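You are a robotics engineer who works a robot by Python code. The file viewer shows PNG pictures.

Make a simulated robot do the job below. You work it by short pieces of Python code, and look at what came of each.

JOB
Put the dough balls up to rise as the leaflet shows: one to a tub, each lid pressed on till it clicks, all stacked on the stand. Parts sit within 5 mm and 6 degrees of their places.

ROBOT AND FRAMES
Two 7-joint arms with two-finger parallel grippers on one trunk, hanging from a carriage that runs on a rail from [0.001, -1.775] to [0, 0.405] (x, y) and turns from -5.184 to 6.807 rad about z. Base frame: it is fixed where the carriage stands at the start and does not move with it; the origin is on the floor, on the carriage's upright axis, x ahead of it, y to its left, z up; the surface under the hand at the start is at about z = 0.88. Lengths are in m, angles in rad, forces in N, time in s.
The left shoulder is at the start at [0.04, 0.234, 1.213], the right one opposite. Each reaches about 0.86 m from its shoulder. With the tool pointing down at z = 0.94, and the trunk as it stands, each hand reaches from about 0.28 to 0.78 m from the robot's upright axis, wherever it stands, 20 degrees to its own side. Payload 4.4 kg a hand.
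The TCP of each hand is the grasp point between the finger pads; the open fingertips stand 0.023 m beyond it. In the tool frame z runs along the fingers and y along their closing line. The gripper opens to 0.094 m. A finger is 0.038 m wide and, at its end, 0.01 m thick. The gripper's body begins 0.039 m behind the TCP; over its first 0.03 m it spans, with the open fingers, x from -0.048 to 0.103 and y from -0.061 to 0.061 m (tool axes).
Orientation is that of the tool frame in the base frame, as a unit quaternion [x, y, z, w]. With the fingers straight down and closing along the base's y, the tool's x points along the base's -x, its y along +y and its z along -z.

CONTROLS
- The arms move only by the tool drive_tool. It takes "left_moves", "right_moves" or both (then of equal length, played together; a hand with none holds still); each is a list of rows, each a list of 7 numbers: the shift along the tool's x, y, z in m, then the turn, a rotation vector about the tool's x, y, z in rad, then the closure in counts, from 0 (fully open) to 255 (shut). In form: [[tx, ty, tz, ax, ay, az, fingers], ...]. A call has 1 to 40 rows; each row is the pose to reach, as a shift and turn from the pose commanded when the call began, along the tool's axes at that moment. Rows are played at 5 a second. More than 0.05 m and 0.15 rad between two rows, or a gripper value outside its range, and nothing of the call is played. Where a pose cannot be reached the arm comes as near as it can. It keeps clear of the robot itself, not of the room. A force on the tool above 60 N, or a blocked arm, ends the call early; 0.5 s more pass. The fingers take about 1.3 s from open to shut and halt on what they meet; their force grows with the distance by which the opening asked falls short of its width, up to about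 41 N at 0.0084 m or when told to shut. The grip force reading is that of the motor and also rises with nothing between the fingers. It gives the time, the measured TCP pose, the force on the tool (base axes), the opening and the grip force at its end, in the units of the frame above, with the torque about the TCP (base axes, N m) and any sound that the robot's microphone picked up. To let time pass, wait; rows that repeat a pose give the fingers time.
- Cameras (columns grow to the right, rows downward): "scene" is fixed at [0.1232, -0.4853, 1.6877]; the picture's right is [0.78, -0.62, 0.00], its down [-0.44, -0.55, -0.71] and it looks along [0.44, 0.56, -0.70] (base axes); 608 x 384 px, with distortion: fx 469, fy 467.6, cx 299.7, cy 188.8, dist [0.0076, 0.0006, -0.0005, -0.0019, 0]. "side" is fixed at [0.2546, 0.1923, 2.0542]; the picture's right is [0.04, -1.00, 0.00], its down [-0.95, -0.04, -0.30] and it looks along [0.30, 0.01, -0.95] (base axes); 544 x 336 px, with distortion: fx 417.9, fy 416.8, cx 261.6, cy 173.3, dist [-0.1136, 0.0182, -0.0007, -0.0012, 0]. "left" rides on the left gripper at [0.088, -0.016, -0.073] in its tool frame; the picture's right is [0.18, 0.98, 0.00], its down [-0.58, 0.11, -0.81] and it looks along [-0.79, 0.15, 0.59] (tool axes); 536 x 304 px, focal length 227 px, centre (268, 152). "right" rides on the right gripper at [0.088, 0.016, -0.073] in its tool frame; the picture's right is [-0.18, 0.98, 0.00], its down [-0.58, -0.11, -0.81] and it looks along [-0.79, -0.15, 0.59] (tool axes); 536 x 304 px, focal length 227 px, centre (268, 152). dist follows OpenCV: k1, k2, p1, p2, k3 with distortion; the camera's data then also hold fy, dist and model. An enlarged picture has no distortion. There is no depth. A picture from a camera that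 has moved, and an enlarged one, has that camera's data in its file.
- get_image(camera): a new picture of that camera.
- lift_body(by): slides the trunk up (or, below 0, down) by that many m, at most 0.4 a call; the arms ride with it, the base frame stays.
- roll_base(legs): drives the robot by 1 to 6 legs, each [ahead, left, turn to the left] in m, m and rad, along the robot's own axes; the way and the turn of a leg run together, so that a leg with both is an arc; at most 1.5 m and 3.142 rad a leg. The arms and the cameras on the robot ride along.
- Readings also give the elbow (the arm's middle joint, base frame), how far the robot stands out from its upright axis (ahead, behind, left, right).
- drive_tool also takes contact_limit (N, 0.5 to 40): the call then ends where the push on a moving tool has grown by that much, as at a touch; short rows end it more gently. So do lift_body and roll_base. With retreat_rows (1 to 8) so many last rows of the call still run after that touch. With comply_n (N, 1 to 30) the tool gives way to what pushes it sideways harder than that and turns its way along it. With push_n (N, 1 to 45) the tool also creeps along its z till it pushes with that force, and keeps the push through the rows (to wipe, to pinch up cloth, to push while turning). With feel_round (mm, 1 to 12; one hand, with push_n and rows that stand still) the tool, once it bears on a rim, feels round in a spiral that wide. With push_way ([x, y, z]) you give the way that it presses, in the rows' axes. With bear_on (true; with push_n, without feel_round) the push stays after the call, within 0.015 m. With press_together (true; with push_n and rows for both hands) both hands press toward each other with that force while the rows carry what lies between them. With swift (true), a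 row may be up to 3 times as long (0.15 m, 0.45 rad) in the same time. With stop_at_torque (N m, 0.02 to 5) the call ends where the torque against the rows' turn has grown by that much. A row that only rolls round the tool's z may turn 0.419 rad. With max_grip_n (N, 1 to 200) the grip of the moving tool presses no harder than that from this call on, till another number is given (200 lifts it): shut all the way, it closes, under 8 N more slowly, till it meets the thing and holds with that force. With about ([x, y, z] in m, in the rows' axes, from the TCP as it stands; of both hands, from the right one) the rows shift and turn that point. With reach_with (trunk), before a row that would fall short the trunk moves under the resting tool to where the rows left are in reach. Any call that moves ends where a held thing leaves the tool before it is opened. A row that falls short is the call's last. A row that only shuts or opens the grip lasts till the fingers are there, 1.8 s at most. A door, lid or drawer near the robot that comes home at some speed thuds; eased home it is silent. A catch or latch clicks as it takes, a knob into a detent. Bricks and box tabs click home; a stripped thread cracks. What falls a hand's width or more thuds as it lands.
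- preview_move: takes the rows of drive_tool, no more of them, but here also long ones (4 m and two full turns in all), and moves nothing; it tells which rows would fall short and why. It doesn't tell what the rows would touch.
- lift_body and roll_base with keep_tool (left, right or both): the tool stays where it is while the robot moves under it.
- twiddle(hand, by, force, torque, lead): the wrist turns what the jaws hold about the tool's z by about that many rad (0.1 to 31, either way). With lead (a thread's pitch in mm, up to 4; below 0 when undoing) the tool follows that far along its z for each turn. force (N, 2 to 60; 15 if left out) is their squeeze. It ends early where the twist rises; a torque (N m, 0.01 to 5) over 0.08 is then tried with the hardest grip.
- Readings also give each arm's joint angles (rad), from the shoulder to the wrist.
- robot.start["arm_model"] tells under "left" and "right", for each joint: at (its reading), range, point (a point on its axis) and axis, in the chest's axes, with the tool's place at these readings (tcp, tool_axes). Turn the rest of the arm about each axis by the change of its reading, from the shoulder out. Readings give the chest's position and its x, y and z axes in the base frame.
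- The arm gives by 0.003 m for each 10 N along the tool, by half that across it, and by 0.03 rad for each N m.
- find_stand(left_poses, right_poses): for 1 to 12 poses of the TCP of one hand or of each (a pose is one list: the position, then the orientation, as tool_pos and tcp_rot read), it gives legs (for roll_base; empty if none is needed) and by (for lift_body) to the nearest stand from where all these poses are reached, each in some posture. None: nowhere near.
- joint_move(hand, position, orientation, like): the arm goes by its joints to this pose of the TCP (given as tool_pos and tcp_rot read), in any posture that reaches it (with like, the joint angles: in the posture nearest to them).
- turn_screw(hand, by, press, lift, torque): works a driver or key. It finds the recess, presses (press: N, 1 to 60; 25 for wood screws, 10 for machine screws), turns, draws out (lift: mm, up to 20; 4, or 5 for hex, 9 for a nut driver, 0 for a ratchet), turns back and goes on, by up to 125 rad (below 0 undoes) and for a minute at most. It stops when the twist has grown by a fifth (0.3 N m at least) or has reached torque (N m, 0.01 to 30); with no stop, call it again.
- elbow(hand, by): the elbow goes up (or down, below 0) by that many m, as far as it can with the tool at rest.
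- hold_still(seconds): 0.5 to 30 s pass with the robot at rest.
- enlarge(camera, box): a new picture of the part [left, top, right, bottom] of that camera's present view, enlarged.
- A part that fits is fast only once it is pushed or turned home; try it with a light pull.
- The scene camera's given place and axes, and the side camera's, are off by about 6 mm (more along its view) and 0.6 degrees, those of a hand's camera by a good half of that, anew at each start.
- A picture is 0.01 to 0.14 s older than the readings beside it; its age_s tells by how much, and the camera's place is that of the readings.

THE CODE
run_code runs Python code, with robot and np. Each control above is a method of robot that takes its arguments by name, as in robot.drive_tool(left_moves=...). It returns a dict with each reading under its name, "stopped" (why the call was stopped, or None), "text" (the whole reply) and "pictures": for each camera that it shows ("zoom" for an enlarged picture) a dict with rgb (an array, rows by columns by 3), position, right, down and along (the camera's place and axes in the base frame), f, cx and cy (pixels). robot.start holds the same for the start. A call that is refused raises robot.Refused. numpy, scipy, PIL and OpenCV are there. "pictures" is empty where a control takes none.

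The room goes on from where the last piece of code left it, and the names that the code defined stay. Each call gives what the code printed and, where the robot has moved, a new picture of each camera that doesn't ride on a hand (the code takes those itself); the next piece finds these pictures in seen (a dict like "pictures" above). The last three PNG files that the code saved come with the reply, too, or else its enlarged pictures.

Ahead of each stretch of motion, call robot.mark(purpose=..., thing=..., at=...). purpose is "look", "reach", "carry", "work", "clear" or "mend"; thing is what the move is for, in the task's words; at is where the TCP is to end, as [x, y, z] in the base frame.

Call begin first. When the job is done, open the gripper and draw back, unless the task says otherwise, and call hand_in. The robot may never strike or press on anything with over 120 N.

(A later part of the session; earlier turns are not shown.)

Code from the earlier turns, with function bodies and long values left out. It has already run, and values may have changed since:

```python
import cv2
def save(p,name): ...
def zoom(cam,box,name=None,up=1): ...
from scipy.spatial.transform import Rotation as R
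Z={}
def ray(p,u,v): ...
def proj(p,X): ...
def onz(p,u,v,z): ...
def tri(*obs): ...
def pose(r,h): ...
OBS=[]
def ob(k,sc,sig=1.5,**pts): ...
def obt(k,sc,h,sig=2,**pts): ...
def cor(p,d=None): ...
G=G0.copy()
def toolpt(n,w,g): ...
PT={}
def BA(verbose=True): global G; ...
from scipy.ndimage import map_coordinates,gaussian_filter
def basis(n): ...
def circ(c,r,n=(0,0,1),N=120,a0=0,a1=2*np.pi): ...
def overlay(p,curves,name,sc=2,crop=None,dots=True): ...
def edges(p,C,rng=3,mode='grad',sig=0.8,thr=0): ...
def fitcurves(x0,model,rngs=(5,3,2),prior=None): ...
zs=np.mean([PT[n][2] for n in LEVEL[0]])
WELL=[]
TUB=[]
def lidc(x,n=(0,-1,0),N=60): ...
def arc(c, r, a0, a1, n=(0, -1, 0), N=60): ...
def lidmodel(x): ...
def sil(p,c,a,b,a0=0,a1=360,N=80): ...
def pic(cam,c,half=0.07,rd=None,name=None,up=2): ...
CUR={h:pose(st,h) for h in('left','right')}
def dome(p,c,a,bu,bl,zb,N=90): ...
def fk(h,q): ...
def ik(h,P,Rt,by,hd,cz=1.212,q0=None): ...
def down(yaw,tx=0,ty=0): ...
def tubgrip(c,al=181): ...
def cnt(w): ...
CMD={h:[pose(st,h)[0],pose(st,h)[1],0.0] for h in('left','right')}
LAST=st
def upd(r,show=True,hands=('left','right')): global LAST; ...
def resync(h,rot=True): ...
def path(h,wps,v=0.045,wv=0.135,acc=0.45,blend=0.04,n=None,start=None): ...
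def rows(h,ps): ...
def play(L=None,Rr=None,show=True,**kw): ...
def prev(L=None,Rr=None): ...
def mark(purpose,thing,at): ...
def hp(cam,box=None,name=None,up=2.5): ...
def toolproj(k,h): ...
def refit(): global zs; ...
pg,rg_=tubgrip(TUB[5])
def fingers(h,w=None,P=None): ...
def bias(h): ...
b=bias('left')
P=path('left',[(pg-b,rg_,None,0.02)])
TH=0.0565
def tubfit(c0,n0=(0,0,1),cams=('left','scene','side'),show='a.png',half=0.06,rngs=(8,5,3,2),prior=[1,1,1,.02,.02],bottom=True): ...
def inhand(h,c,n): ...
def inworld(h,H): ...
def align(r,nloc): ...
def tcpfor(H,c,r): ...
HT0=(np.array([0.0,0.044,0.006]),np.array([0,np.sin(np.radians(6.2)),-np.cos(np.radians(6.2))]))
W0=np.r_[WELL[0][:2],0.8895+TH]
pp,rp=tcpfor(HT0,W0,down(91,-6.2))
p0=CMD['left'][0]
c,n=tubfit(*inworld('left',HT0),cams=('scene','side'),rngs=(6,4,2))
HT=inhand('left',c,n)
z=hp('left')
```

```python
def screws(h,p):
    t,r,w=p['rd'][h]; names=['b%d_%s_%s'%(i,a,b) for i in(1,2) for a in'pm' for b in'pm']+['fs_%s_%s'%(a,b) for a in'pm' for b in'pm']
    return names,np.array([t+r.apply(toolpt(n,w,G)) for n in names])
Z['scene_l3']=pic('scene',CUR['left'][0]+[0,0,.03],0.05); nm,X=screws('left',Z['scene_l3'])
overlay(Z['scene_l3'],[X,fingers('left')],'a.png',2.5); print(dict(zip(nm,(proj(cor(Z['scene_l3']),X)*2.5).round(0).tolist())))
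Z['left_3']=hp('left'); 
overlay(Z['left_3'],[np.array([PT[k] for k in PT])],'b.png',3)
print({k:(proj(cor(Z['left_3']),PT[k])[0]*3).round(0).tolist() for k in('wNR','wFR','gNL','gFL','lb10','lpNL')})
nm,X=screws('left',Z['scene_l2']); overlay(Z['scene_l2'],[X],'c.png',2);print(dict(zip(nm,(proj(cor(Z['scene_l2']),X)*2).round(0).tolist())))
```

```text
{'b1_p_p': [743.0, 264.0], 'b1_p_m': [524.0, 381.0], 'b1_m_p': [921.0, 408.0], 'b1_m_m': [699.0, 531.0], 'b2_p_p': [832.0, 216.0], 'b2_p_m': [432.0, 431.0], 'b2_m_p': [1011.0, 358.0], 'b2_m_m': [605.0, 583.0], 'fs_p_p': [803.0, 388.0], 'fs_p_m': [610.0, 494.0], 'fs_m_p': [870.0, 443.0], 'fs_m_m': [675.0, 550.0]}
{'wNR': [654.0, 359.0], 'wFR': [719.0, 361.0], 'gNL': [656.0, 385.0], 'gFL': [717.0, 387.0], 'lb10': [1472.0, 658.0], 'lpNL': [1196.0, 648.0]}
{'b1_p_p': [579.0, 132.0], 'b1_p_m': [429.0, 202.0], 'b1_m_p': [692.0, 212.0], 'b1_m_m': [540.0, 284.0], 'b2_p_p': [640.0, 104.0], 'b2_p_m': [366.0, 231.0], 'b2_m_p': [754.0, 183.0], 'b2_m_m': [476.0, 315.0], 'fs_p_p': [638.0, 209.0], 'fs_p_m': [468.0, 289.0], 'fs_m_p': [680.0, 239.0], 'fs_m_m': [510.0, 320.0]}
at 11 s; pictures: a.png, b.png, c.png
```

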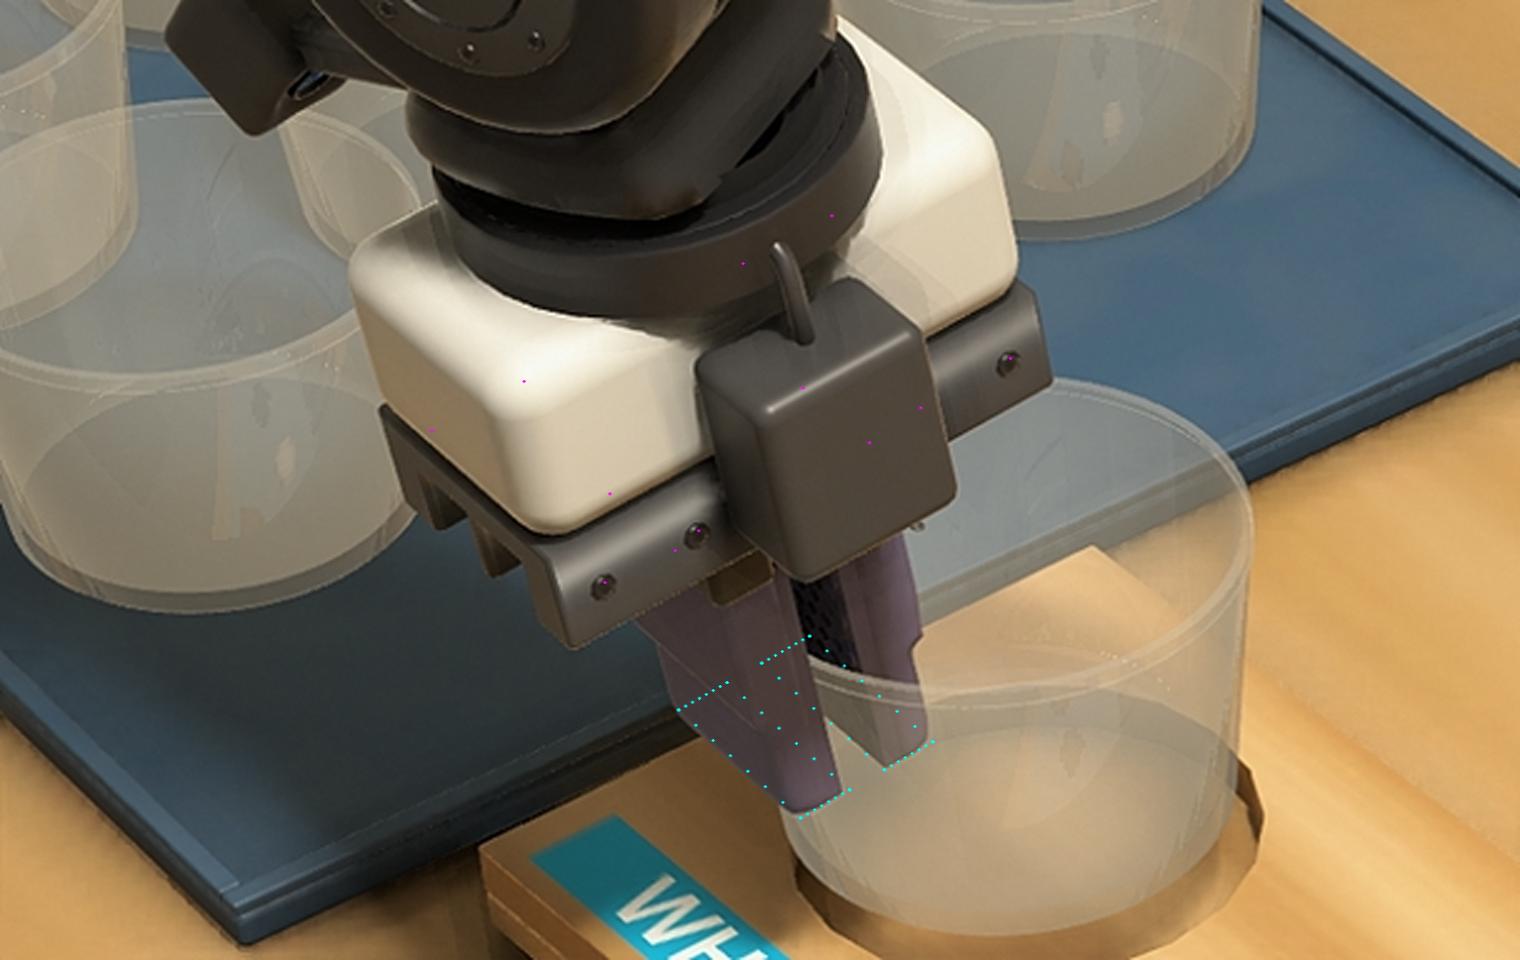

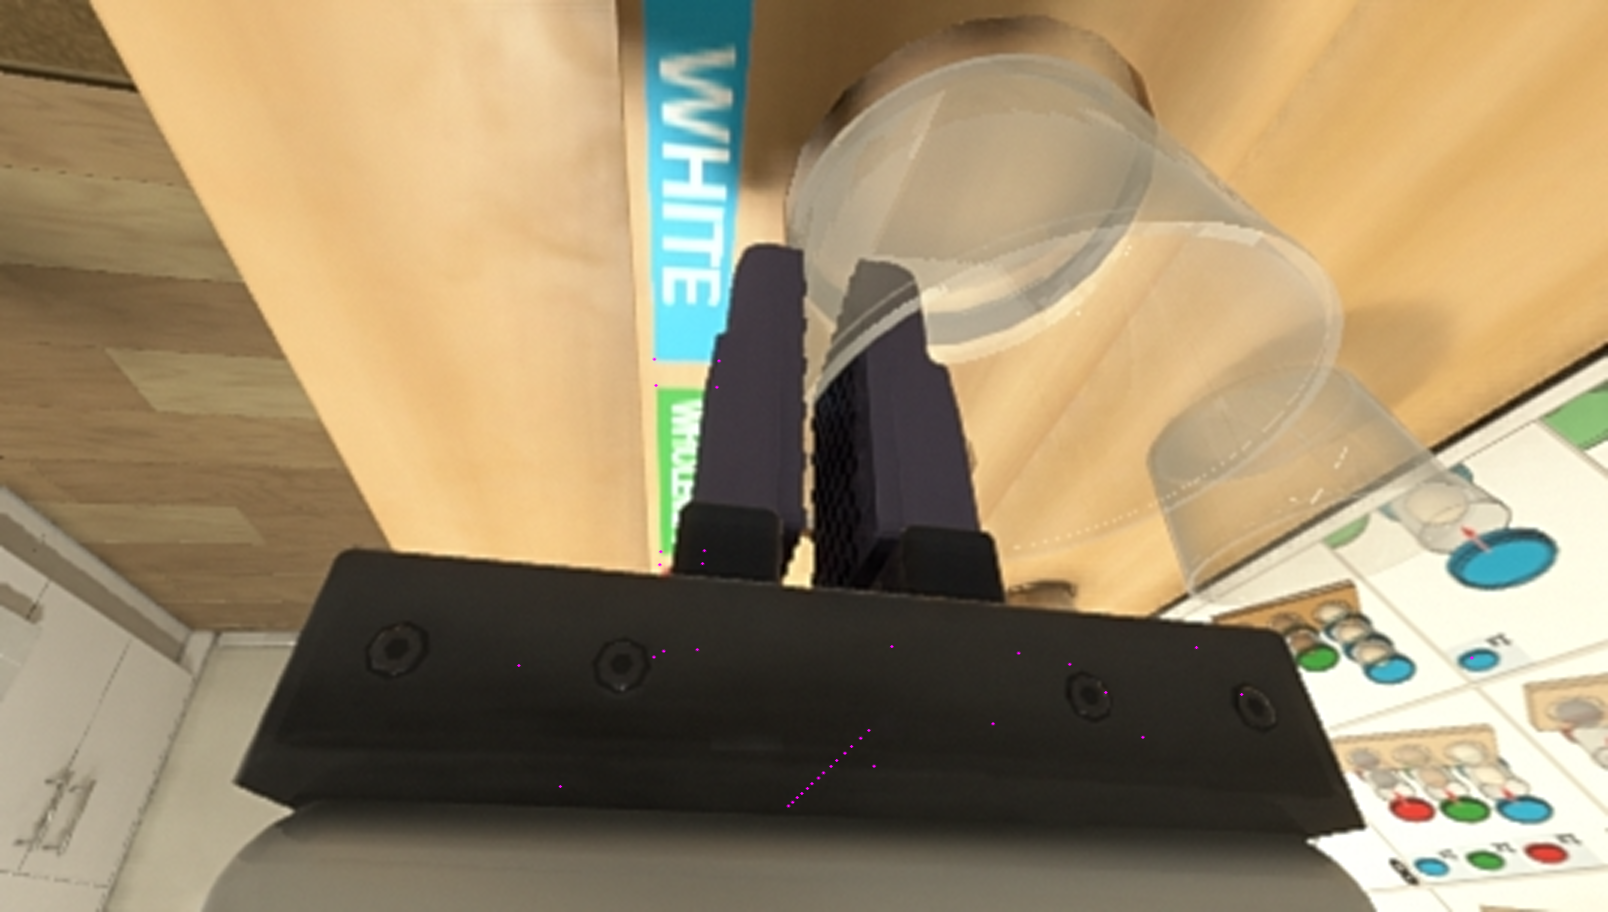

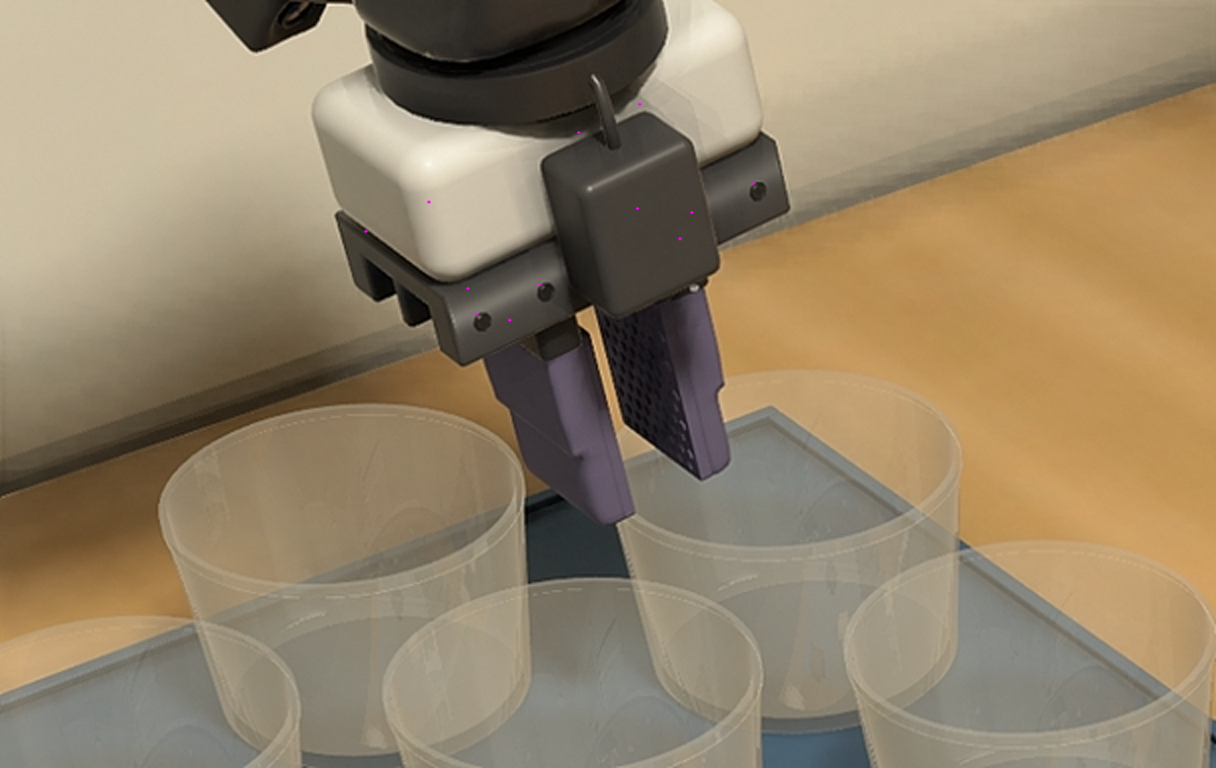

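```python
obt('scene_l3',2.5,'left',3,b2_m_m=(603,587),b1_m_m=(697,535),b2_m_p=(1008,363))
obt('scene_l2',2,'left',3,b2_m_m=(482,322),b1_m_m=(546,292),b2_m_p=(758,191))
ob('left_3',3,3,wNR=(656,361),gNL=(657,389),lb10=(1478,660))
ob('left_2',3,3,bFR=(1056,563),bNR=(220,567))
refit()
def edges(p,C,rng=3,mode='grad',sig=0.8,thr=0):
    q=cor(p); uv=proj(q,C); t=np.gradient(uv,axis=0); t/=np.linalg.norm(t,axis=1)[:,None]+1e-12; nrm=np.c_[t[:,1],-t[:,0]]
    key='sm%g'%sig
    if key not in p: p[key]=np.dstack([gaussian_filter(p['rgb'][:,:,i].astype(float),sig) for i in range(3)])
    im=p[key]; s=np.arange(-rng,rng+.01,0.25)
    def val(o):
        P=uv[:,None,:]+(s[None,:]+np.reshape(o,(-1,1)))[...,None]*nrm[:,None,:]; V=0
        for dt in(-1,0,1):
            Q=P+dt*t[:,None,:]; V=V+np.stack([map_coordinates(im[:,:,i],[Q[...,1]-.5,Q[...,0]-.5],order=1,mode='nearest') for i in range(3)],-1)/3
        return V
    if mode=='grad': S=np.linalg.norm(val(.5)-val(-.5),axis=-1)
    else:
        c=C[:-1].mean(0); rad=(C-c)/np.linalg.norm(C-c,axis=1)[:,None]; hw=np.abs(((proj(q,C+rad*0.001)-uv)*nrm).sum(1)); hw=np.maximum(hw,0.7)
        mid=(val(0)+val(.5*hw)+val(-.5*hw)).mean(-1)/3; a=val(hw+1.2).mean(-1); b=val(-hw-1.2).mean(-1); S=mid-0.5*np.maximum(a,b)-0.25*(a+b)
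    j=S.argmax(1); off=s[j]; w=S.max(1); H,W=im.shape[:2]
    ok=(j>0)&(j<S.shape[1]-1)&(w>thr)&(uv[:,0]>4)&(uv[:,0]<W-4)&(uv[:,1]>4)&(uv[:,1]<H-4)
    if 'mask' in p: ok&=~p['mask'][np.clip(uv[:,1].astype(int),0,H-1),np.clip(uv[:,0].astype(int),0,W-1)]
    return uv+off[:,None]*nrm,nrm,ok,q
for cams in(('scene','side'),('left',),('left','scene','side')):
    c,n=tubfit(*inworld('left',(np.array([0,0.043,0.005]),HT0[1])),cams=cams,rngs=(6,4,2,2)); print(inhand('left',c,n))
print(WELL[0])
p=Z['left_3']; print(fitcurves(WELL[0][:2],lambda x:[(p,circ([x[0],x[1],zs],0.0421),'grad')],rngs=(4,3,2)))
```

```text
scene [ 0.003   0.0042  0.0042  0.0006 -0.0049 -0.0081]
side [-0.0018 -0.0014  0.0008  0.0034 -0.001   0.0022]
left [-0.0008 -0.0017  0.0032  0.0027  0.0035 -0.0065]
right [ 0.0014 -0.0017  0.0003 -0.0075  0.0012 -0.0016]
G [ 0.01    0.0157 -0.0338  0.0265  0.0216  0.0395 -0.0491  0.0183  0.0012  0.0226] rms 2.326969331857573
[('left_2', 'bFR', array([-48.3,  -0.7])), ('left_f1', 'sFL', array([-0.8,  2.9]))]
sNL [0.5347 0.4316 0.9005] [0.0005 0.0006 0.0009]
sNR [0.5553 0.0889 0.9003] [0.0005 0.0004 0.0009]
sFL [0.6698 0.4398 0.9005] [0.0006 0.0006 0.0009]
sFR [0.6905 0.0965 0.9004] [0.0006 0.0005 0.0009]
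bNL [0.4879 0.7956 0.8887] [0.0007 0.0011 0.001 ]
bFR [0.8183 0.465  0.8888] [0.001  0.0007 0.001 ]
yNL [0.4807 0.0495 0.8892] [0.0006 0.0008 0.0012]
yNR [ 0.4812 -0.2901  0.8893] [0.0008 0.0007 0.0012]
p1 [0.6964 0.0156 0.9267] [0.0007 0.0005 0.0012]
p14 [ 0.6964 -0.2565  0.9266] [0.001  0.0007 0.0012]
lBL [0.9025 0.4242 0.8843] [0.0012 0.0009 0.0014]
lBR [0.8677 0.0046 0.8845] [0.001  0.0007 0.0014]
lTR [ 1.0175 -0.0075  1.1447] [0.0014 0.0006 0.0015]
stand top 0.9005305062700166
[0.6139 0.3765 0.0421] (0.25, 240)
[0.6206 0.2646 0.0421] (0.24, 240)
[0.6273 0.1527 0.0421] (0.25, 240)
[0.5566 0.5706 0.9458 0.0449] (0.24, 235)
[0.5536 0.6828 0.9457 0.0449] (0.21, 218)
[0.6522 0.6293 0.9458 0.0449] (0.24, 238)
[0.6494 0.7414 0.9458 0.0448] (0.23, 207)
[0.7508 0.5758 0.946  0.045 ] (0.24, 225)
[0.7479 0.6879 0.9459 0.045 ] (0.22, 211)
[0.7852 0.2846 0.9379 0.045 ] (0.23, 238)
tub rim [0.6112 0.3759 0.9674] tilt deg [ 0.26 -0.11] foot [0.611  0.376  0.9109] (0.45, 226)
(array([-0.0002,  0.0414,  0.0029]), array([-0.0004,  0.109 , -0.994 ]))
tub rim [0.6119 0.3779 0.9679] tilt deg [0.24 0.11] foot [0.6117 0.3777 0.9114] (0.23, 132)
(array([0.0017, 0.0423, 0.0025]), array([ 0.0035,  0.1088, -0.9941]))
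tub rim [0.6118 0.3768 0.9665] tilt deg [ 0.32 -0.33] foot [0.6115 0.3771 0.91  ] (0.48, 300)
(array([0.0006, 0.042 , 0.0038]), array([-0.0042,  0.11  , -0.9939]))
[0.6139 0.3765 0.0421]
(array([0.6148, 0.3777]), (0.27, 102))
at 11 s; pictures: a.png
```

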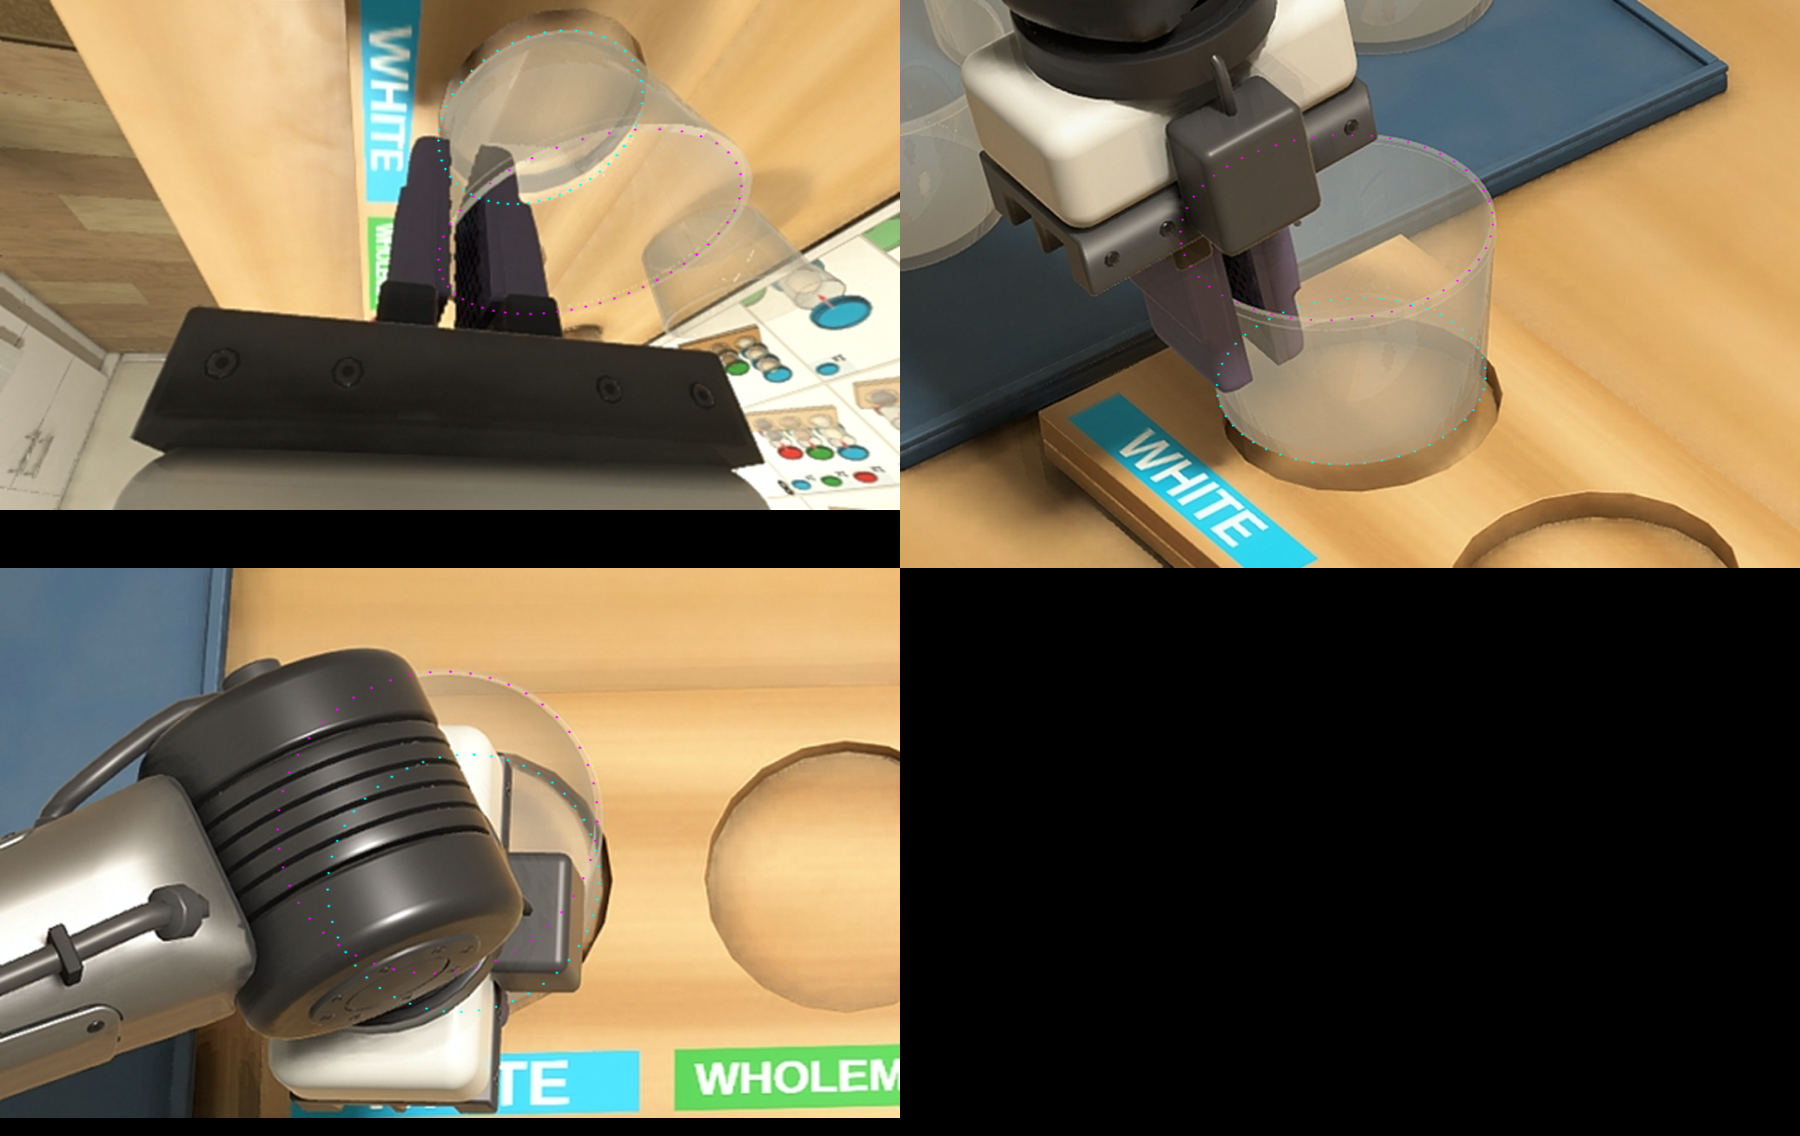

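```python
OBS[:]=[o for o in OBS if (o[0],o[1]) not in (('left_2','bFR'),('left_f1','sFL'))]
import io,contextlib
with contextlib.redirect_stdout(io.StringIO()): refit()
print(zs,WELL,TUB[4],TUB[6])
p0=CMD['left'][0]+[0.0029,0.0003,0]; r0=CMD['left'][1]
mark('carry','tub',p0-[0,0,.0205])
P=[(p0-[0,0,d],r0,255) for d in(0.003,0.007,0.011,0.015,0.018,0.020,0.0215,0.023)]
play(P,contact_limit=3)
c,n=tubfit(*inworld('left',(np.array([0,0.0415,0.003]),HT0[1])),cams=('scene','side'),rngs=(4,2,2))
```

```text
0.9005560513882268 [array([0.6137, 0.3765, 0.0421]), array([0.6205, 0.2646, 0.0421]), array([0.6272, 0.1527, 0.0421])] [0.7507 0.5755 0.9461 0.0449] [0.7851 0.2845 0.938  0.0449]
t 13.3 stopped: stopped in row 7 (left hand): the force on the tool changed by as much as was asked; the commanded pose now lies on the row's line, as far along as the tool got left joints allow a turn about the tool's z of: [2.443, -3.491] stopped in row 7 (left hand): the force on the tool changed by as much as was asked; the commanded pose now lies on the row's line, as far along as the tool got
  left [0.5717 0.3759 0.9495] err [-0.3 -0.   7.3] [ 3.2 -0.7  2.5] w 0.0072 grip 27.8 F [0.0, -0.2, 1.1] T [0.01, -0.04, 0.03] elb [0.371, 0.6281, 1.2081]
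tub rim [0.614  0.3757 0.9491] tilt deg [ 0.23 -0.11] foot [0.6137 0.3759 0.8926] (0.29, 194)
at 13 s; pictures: scene, side, a.png
```

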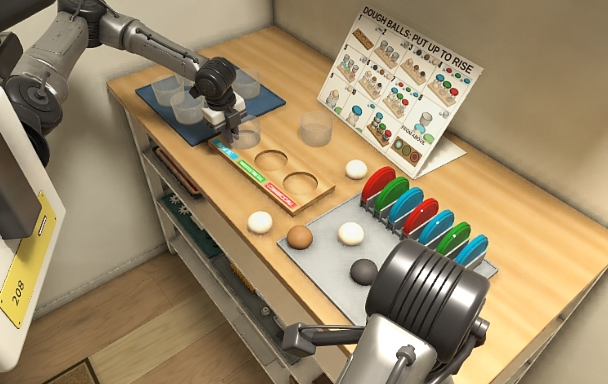

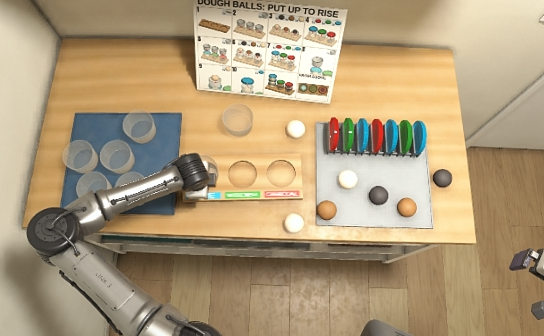

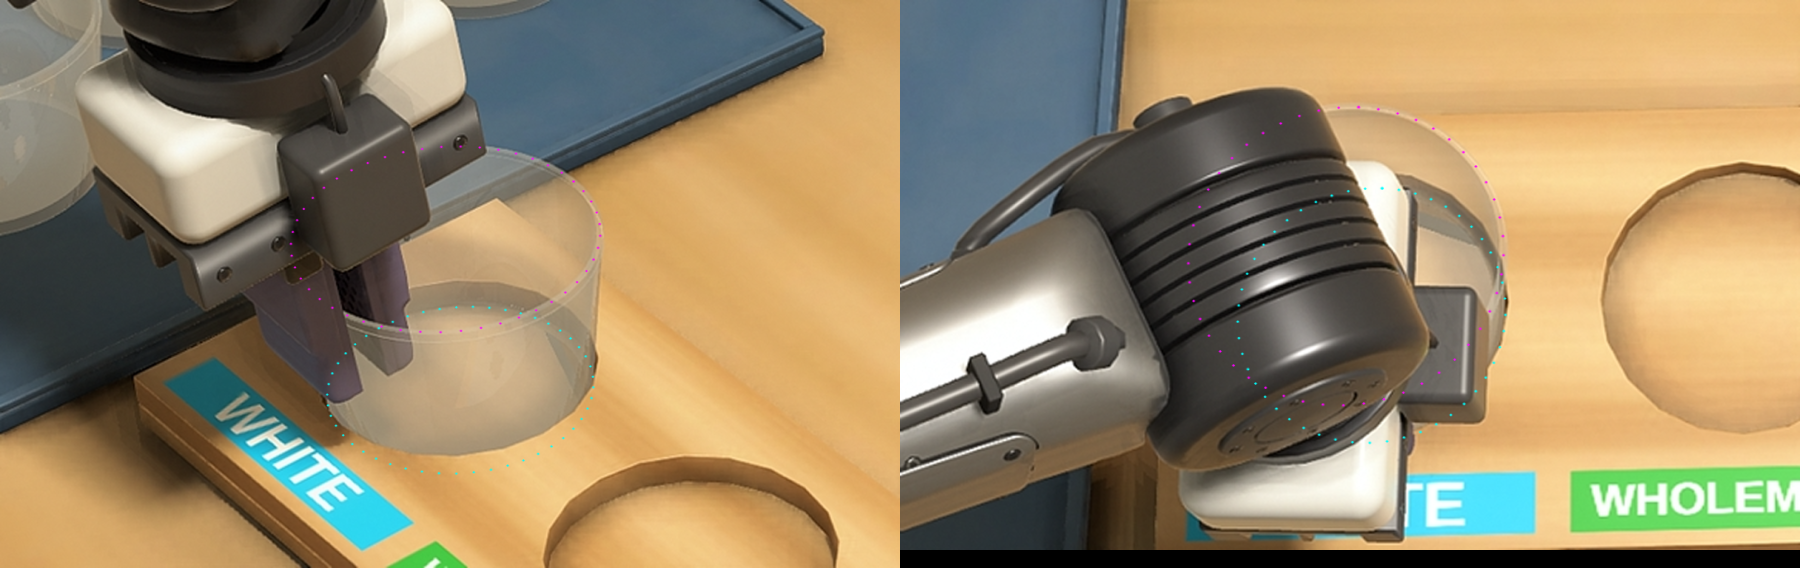

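```python
import re
def upd(r,show=True,hands=('left','right')):
    global LAST
    LAST=r
    for h in('left','right'): CUR[h]=pose(r,h)
    if show:
        ex=[l for l in r['text'].split('\n') if not l.startswith(('left_','right_','t:','trunk travel','robot x','stands out','chest','left joints allow','right joints allow')) and l!=r['stopped']]
        print('t',r['t'],'stopped:',(r['stopped'] or '-')[:110],*ex)
        for h in hands:
            p,q,w=CUR[h]; print(' ',h,p,'err',((p-CMD[h][0])*1000).round(1),((q*CMD[h][1].inv()).as_rotvec()*1000).round(0),'w',w,'grip',r[h+'_gripper_force'],'F',r[h+'_wrist_force'],'T',r[h+'_torque'],'elb',np.round(r[h+'_elbow'],2))
def hold(h,g,n=1): return [(CMD[h][0].copy(),CMD[h][1],g)]*n
OW=cnt(0.018)
def tub_release(up=0.045):
    p0,r0,_=CMD['left']; p1=p0-r0.apply([0,0,up]); mark('clear','tub',p1); play(hold('left',OW),show=False); return p1
def tub_fetch(i,al,pre,zt=None):
    pg,rg=tubgrip(TUB[i],al); pg[2]-=0.0015; back=-rg.apply([0,0,1]); mark('reach','tub',pg)
    P=path('left',pre+[(pg+back*0.065,rg,OW),(pg+back*0.03,rg,OW,0.03),(pg,rg,OW,0.015)],blend=0.02); P.append((pg,rg,255)); play(P,max_grip_n=15)
HT1=(np.array([0.0,0.0417,0.0035]),HT0[1])
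def tub_carry(c,zlift,hover=0.017,al=181):
    pp,rp=tcpfor(HT1,c,down(al-90,-6.2)); p0=CMD['left'][0]; mark('carry','tub',pp)
    play(path('left',[(np.r_[p0[:2],zlift],None,None,0.035),(np.r_[pp[:2],max(zlift,pp[2]+hover+0.03)],rp,None),(pp+[0,0,hover],rp,None,0.025)],blend=0.02))
p1=tub_release()
tub_fetch(4,193,[(p1,None,None,0.03)])
print(tubfit([*WELL[0][:2],0.947],cams=('scene','side'),show=None,bottom=False))
tub_carry(np.r_[WELL[1][:2],0.9475],1.035)
c,n=tubfit(*inworld('left',HT1),cams=('scene','side'),rngs=(6,4,2,2)); print(inhand('left',c,n),WELL[1])
c2,n2=tubfit(*inworld('left',HT1),cams=('left',),rngs=(6,4,2,2),show=None); print(inhand('left',c2,n2))
```

```text
t 18.0 stopped: -
  left [0.7085 0.5662 0.9462] err [-0.3  0.3 -0.4] [-2. -2. -1.] w 0.0069 grip 23.8 F [-0.6, -0.2, 0.3] T [0.0, -0.01, 0.02] elb [0.38 0.62 1.19]
tub rim [0.6133 0.3764 0.9488] tilt deg [ 0.08 -0.06] foot [0.6132 0.3764 0.8923] (0.25, 242)
(array([0.6133, 0.3764, 0.9488]), array([ 0.0014, -0.001 ,  1.    ]))
t 21.4 stopped: -
  left [0.5784 0.2638 0.9611] err [-0.2 -0.1 -2.4] [ 2. -2.  2.] w 0.0068 grip 23.8 F [0.2, 0.3, -0.5] T [0.0, 0.01, -0.01] elb [0.43 0.56 1.13]
tub rim [0.6196 0.2645 0.9628] tilt deg [-0.33 -0.64] foot [0.6199 0.2652 0.9064] (0.26, 214)
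(array([-0.0001,  0.0412,  0.0028]), array([-0.0093,  0.1042, -0.9945])) [0.6205 0.2646 0.0421]
tub rim [0.6196 0.2658 0.9634] tilt deg [-0.36 -0.09] foot [0.62   0.2659 0.9069] (0.24, 137)
(array([0.0012, 0.0413, 0.0023]), array([ 0.0003,  0.1039, -0.9946]))
at 21 s; pictures: scene, side, a.png
```

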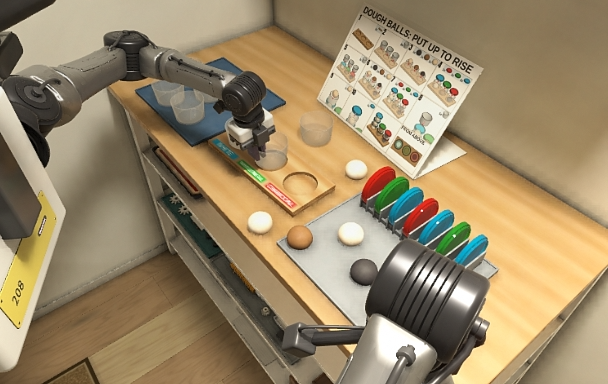

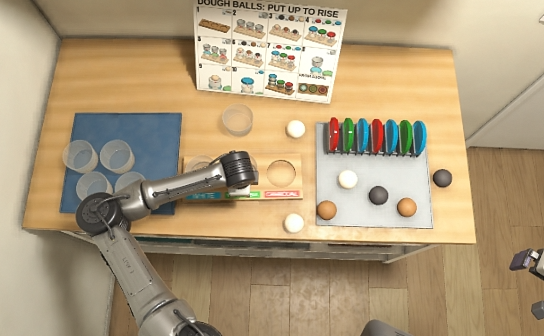

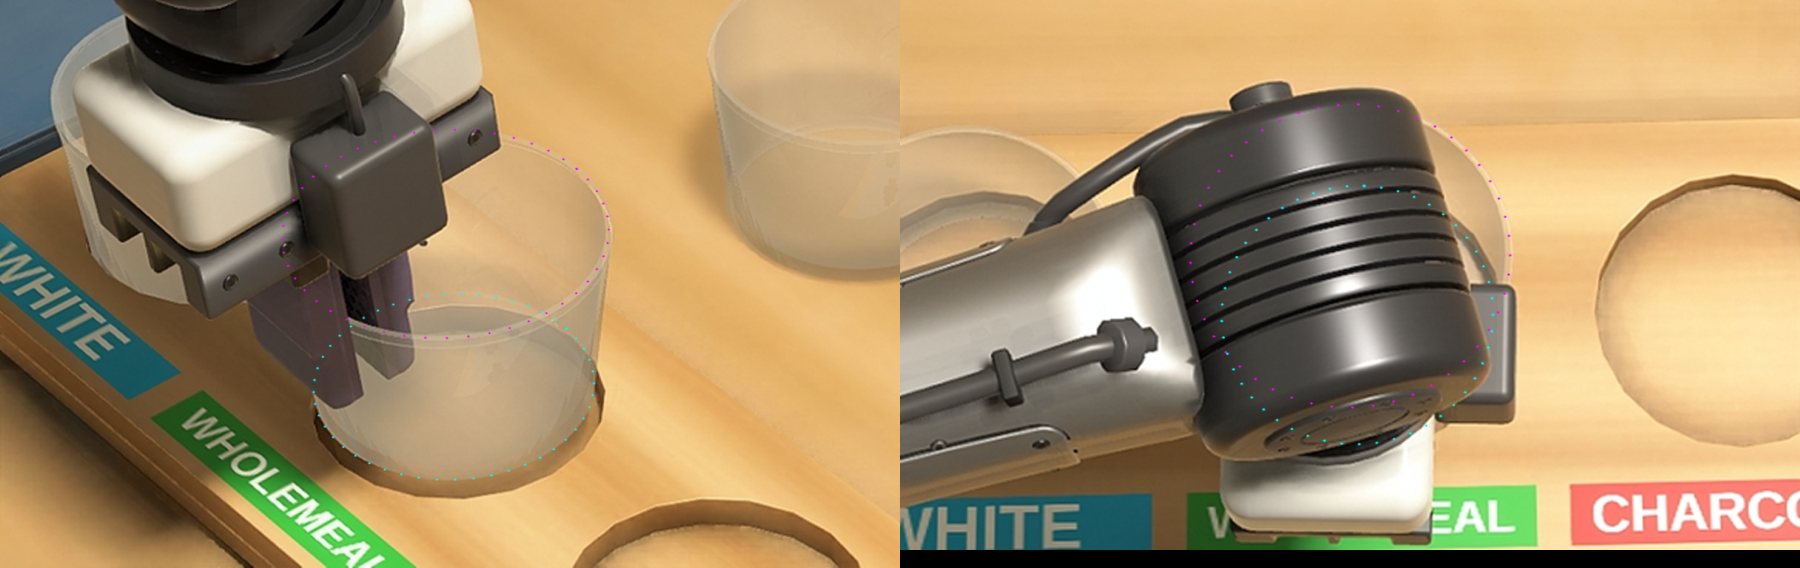

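```python
def trim(h,k=0.8):
    "bring my record of the commanded pose toward the reading (free air only)"
    CMD[h][0]=CMD[h][0]+k*(CUR[h][0]-CMD[h][0])
def lower(h,dxy,depth,lim=3,over=0.003,r=None,**kw):
    p0=CMD[h][0]+[dxy[0],dxy[1],0]; r0=CMD[h][1] if r is None else r; g=CMD[h][2]
    ds=list(np.linspace(0,depth-0.003,max(int(np.ceil((depth-0.003)/0.0045)),1)+1)[1:])+list(np.arange(depth-0.0015,depth+over+1e-4,0.0015))
    res=play([(p0-[0,0,d],r0,g) for d in ds],contact_limit=lim,**kw) if h=='left' else play(None,[(p0-[0,0,d],r0,g) for d in ds],contact_limit=lim,**kw)
    if res['stopped']: CMD[h][0]=np.r_[p0[:2],CUR[h][0][2]-0.001]
    return res
trim('left')
mark('carry','tub',CMD['left'][0]-[0,0,.014])
lower('left',[0.0006,-0.0005],c[2]-0.9487)
c,n=tubfit(*inworld('left',HT1),cams=('scene','side'),rngs=(4,2,2),bottom=False)
assert c[2]<0.951
p1=tub_release(0.05)
tub_fetch(6,181,[(p1,None,None,0.03)])
print(tubfit([*WELL[1][:2],0.9487],cams=('scene','side'),show=None,bottom=False))
trim('left')
tub_carry(np.r_[WELL[2][:2],0.9487],1.035,hover=0.015)
c,n=tubfit(*inworld('left',HT1),cams=('scene','side'),rngs=(6,4,2,2)); print(inhand('left',c,n),WELL[2])
c2,n2=tubfit(*inworld('left',HT1),cams=('left',),rngs=(6,4,2,2),show=None); print(inhand('left',c2,n2))
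```

```text
t 23.3 stopped: stopped in row 7 (left hand): the force on the tool changed by as much as was asked; the commanded pose now li
  left [0.5786 0.264  0.9483] err [-0.4  0.7  3.9] [ 2. -2.  2.] w 0.0068 grip 24.0 F [0.5, 0.4, 0.7] T [0.0, -0.01, 0.0] elb [0.43 0.56 1.12]
tub rim [0.6203 0.2635 0.9493] tilt deg [-0.29 -0.2 ] foot [0.6205 0.2637 0.8928] (0.23, 116)
t 27.6 stopped: -
  left [0.7407 0.2847 0.9393] err [-1.4  0.9  0.8] [ 2. -2. -0.] w 0.0068 grip 30.4 F [0.7, 0.7, -0.2] T [0.0, 0.03, 0.0] elb [0.47 0.49 1.1 ]
tub rim [0.6207 0.2638 0.9488] tilt deg [ 0.08 -0.02] foot [0.6206 0.2639 0.8923] (0.25, 242)
(array([0.6207, 0.2638, 0.9488]), array([ 0.0013, -0.0004,  1.    ]))
t 29.2 stopped: stopped in row 6 (left hand): the held thing left the tool; the commanded pose is now the measured one
  left [0.7204 0.266  1.0358] err [135.  114.   73.1] [ 3. -6.  3.] w 0.0 grip 0.1 F [0.9, 0.4, 0.7] T [0.0, 0.01, 0.0] elb [0.48 0.49 1.12]
tub rim [0.7631 0.268  1.0343] tilt deg [-0.82  2.42] foot [0.7639 0.2656 0.9779] (0.59, 94)
(array([0.0012, 0.0423, 0.0064]), array([ 0.0456,  0.1009, -0.9939])) [0.6272 0.1527 0.0421]
tub rim [0.7647 0.2668 1.0345] tilt deg [0.79 1.24] foot [0.7639 0.2656 0.978 ] (0.54, 77)
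(array([-0.0001,  0.0439,  0.0064]), array([ 0.0244,  0.1284, -0.9914]))
at 29 s; pictures: scene, side, a.png
```

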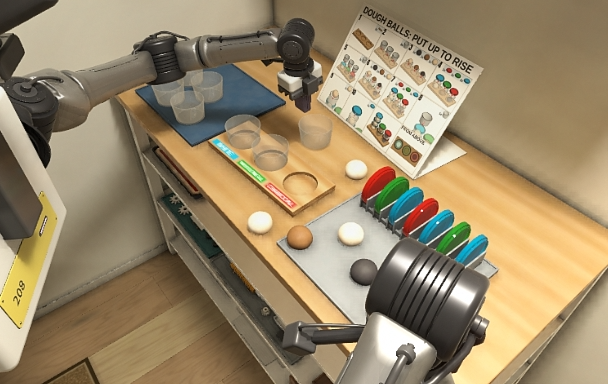

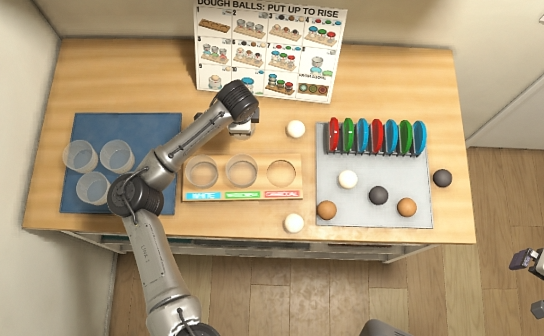

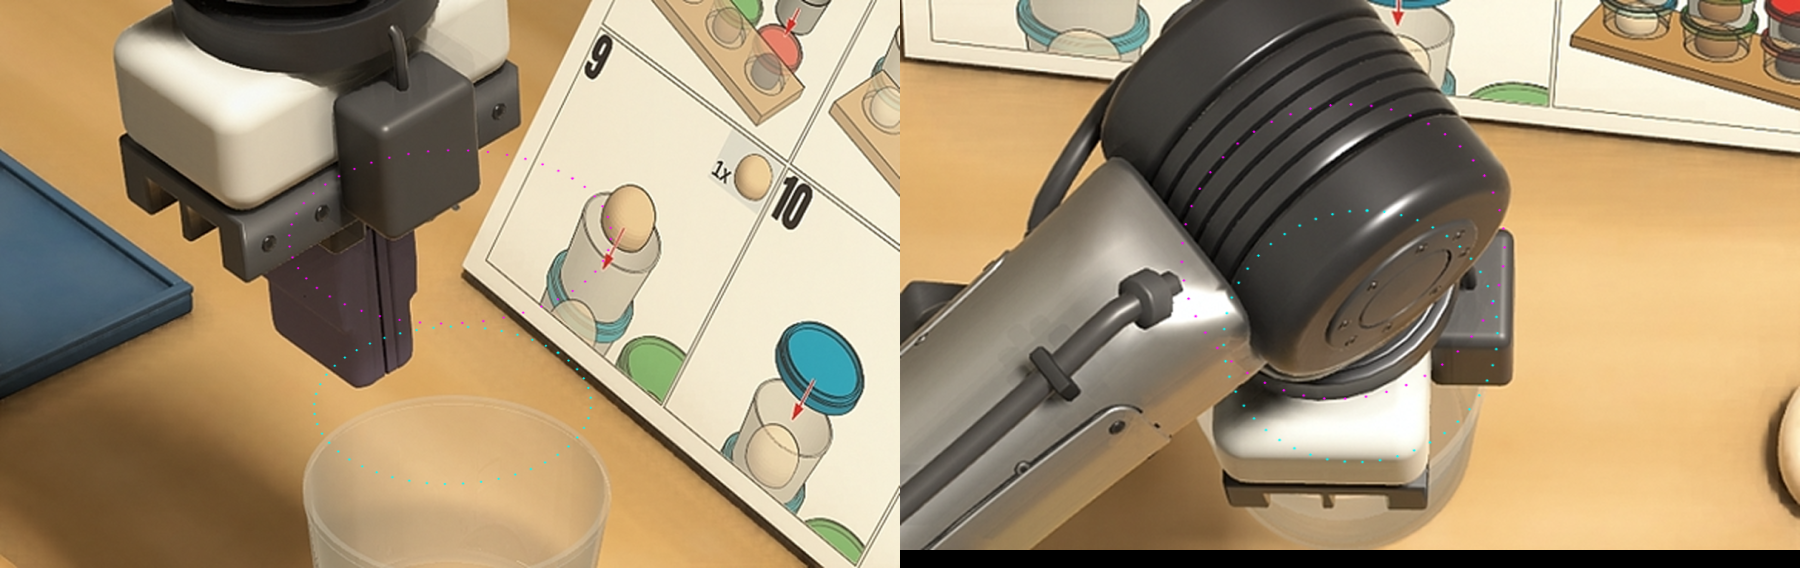

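```python
print(LAST['text'])
c,n=tubfit(TUB[6][:3],cams=('scene','left'),rngs=(10,6,4,2))
z=pic('scene',TUB[6][:3]-[0,0,.02],0.05,name='b.png'); z=hp('left',None,'c.png',3)
```

```text
t: 29.2
left_tool_pos: [0.7204, 0.266, 1.0358]
left_tcp_rot: [0.699, 0.713, 0.042, 0.039]
left_wrist_force: [0.9, 0.4, 0.7]
left_torque: [0.0, 0.01, 0.0]
left_gripper_width: 0.0
left_gripper_force: 0.1
left_joint angles: [1.049, 1.058, -0.841, 1.531, 1.215, -1.747, -0.681]
left_elbow: [0.4781, 0.4944, 1.1247]
right_tool_pos: [0.3275, -0.3891, 1.2027]
right_tcp_rot: [0.269, 0.963, 0.0, 0.001]
right_wrist_force: [0.3, 0.1, 0.1]
right_torque: [0.0, -0.01, 0.0]
right_gripper_width: 0.0939
right_gripper_force: 0.2
right_joint angles: [1.578, 0.771, -1.131, 1.576, 1.578, -2.016, 0.808]
right_elbow: [0.034, -0.4367, 1.2265]
left joints allow a turn about the tool's z of: [2.269, -3.84]
trunk travel left (down, up): [-0.347, 0.423]
robot x, y, heading: [0.0013, 0.1382, -0.546]
stands out: [0.609, 0.094, 0.626, 0.556]
chest position: [0.0008, 0.1412, 1.2094]
chest axes: [[0.8559, -0.5171, 0.0001], [0.5171, 0.8559, 0.0005], [-0.0003, -0.0004, 1.0]]
stopped in row 6 (left hand): the held thing left the tool; the commanded pose is now the measured one
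tub rim [0.7799 0.2771 0.9429] tilt deg [-0.49 -3.96] foot [0.7804 0.281  0.8865] (0.76, 73)
at 29 s; pictures: a.png, b.png, c.png
```

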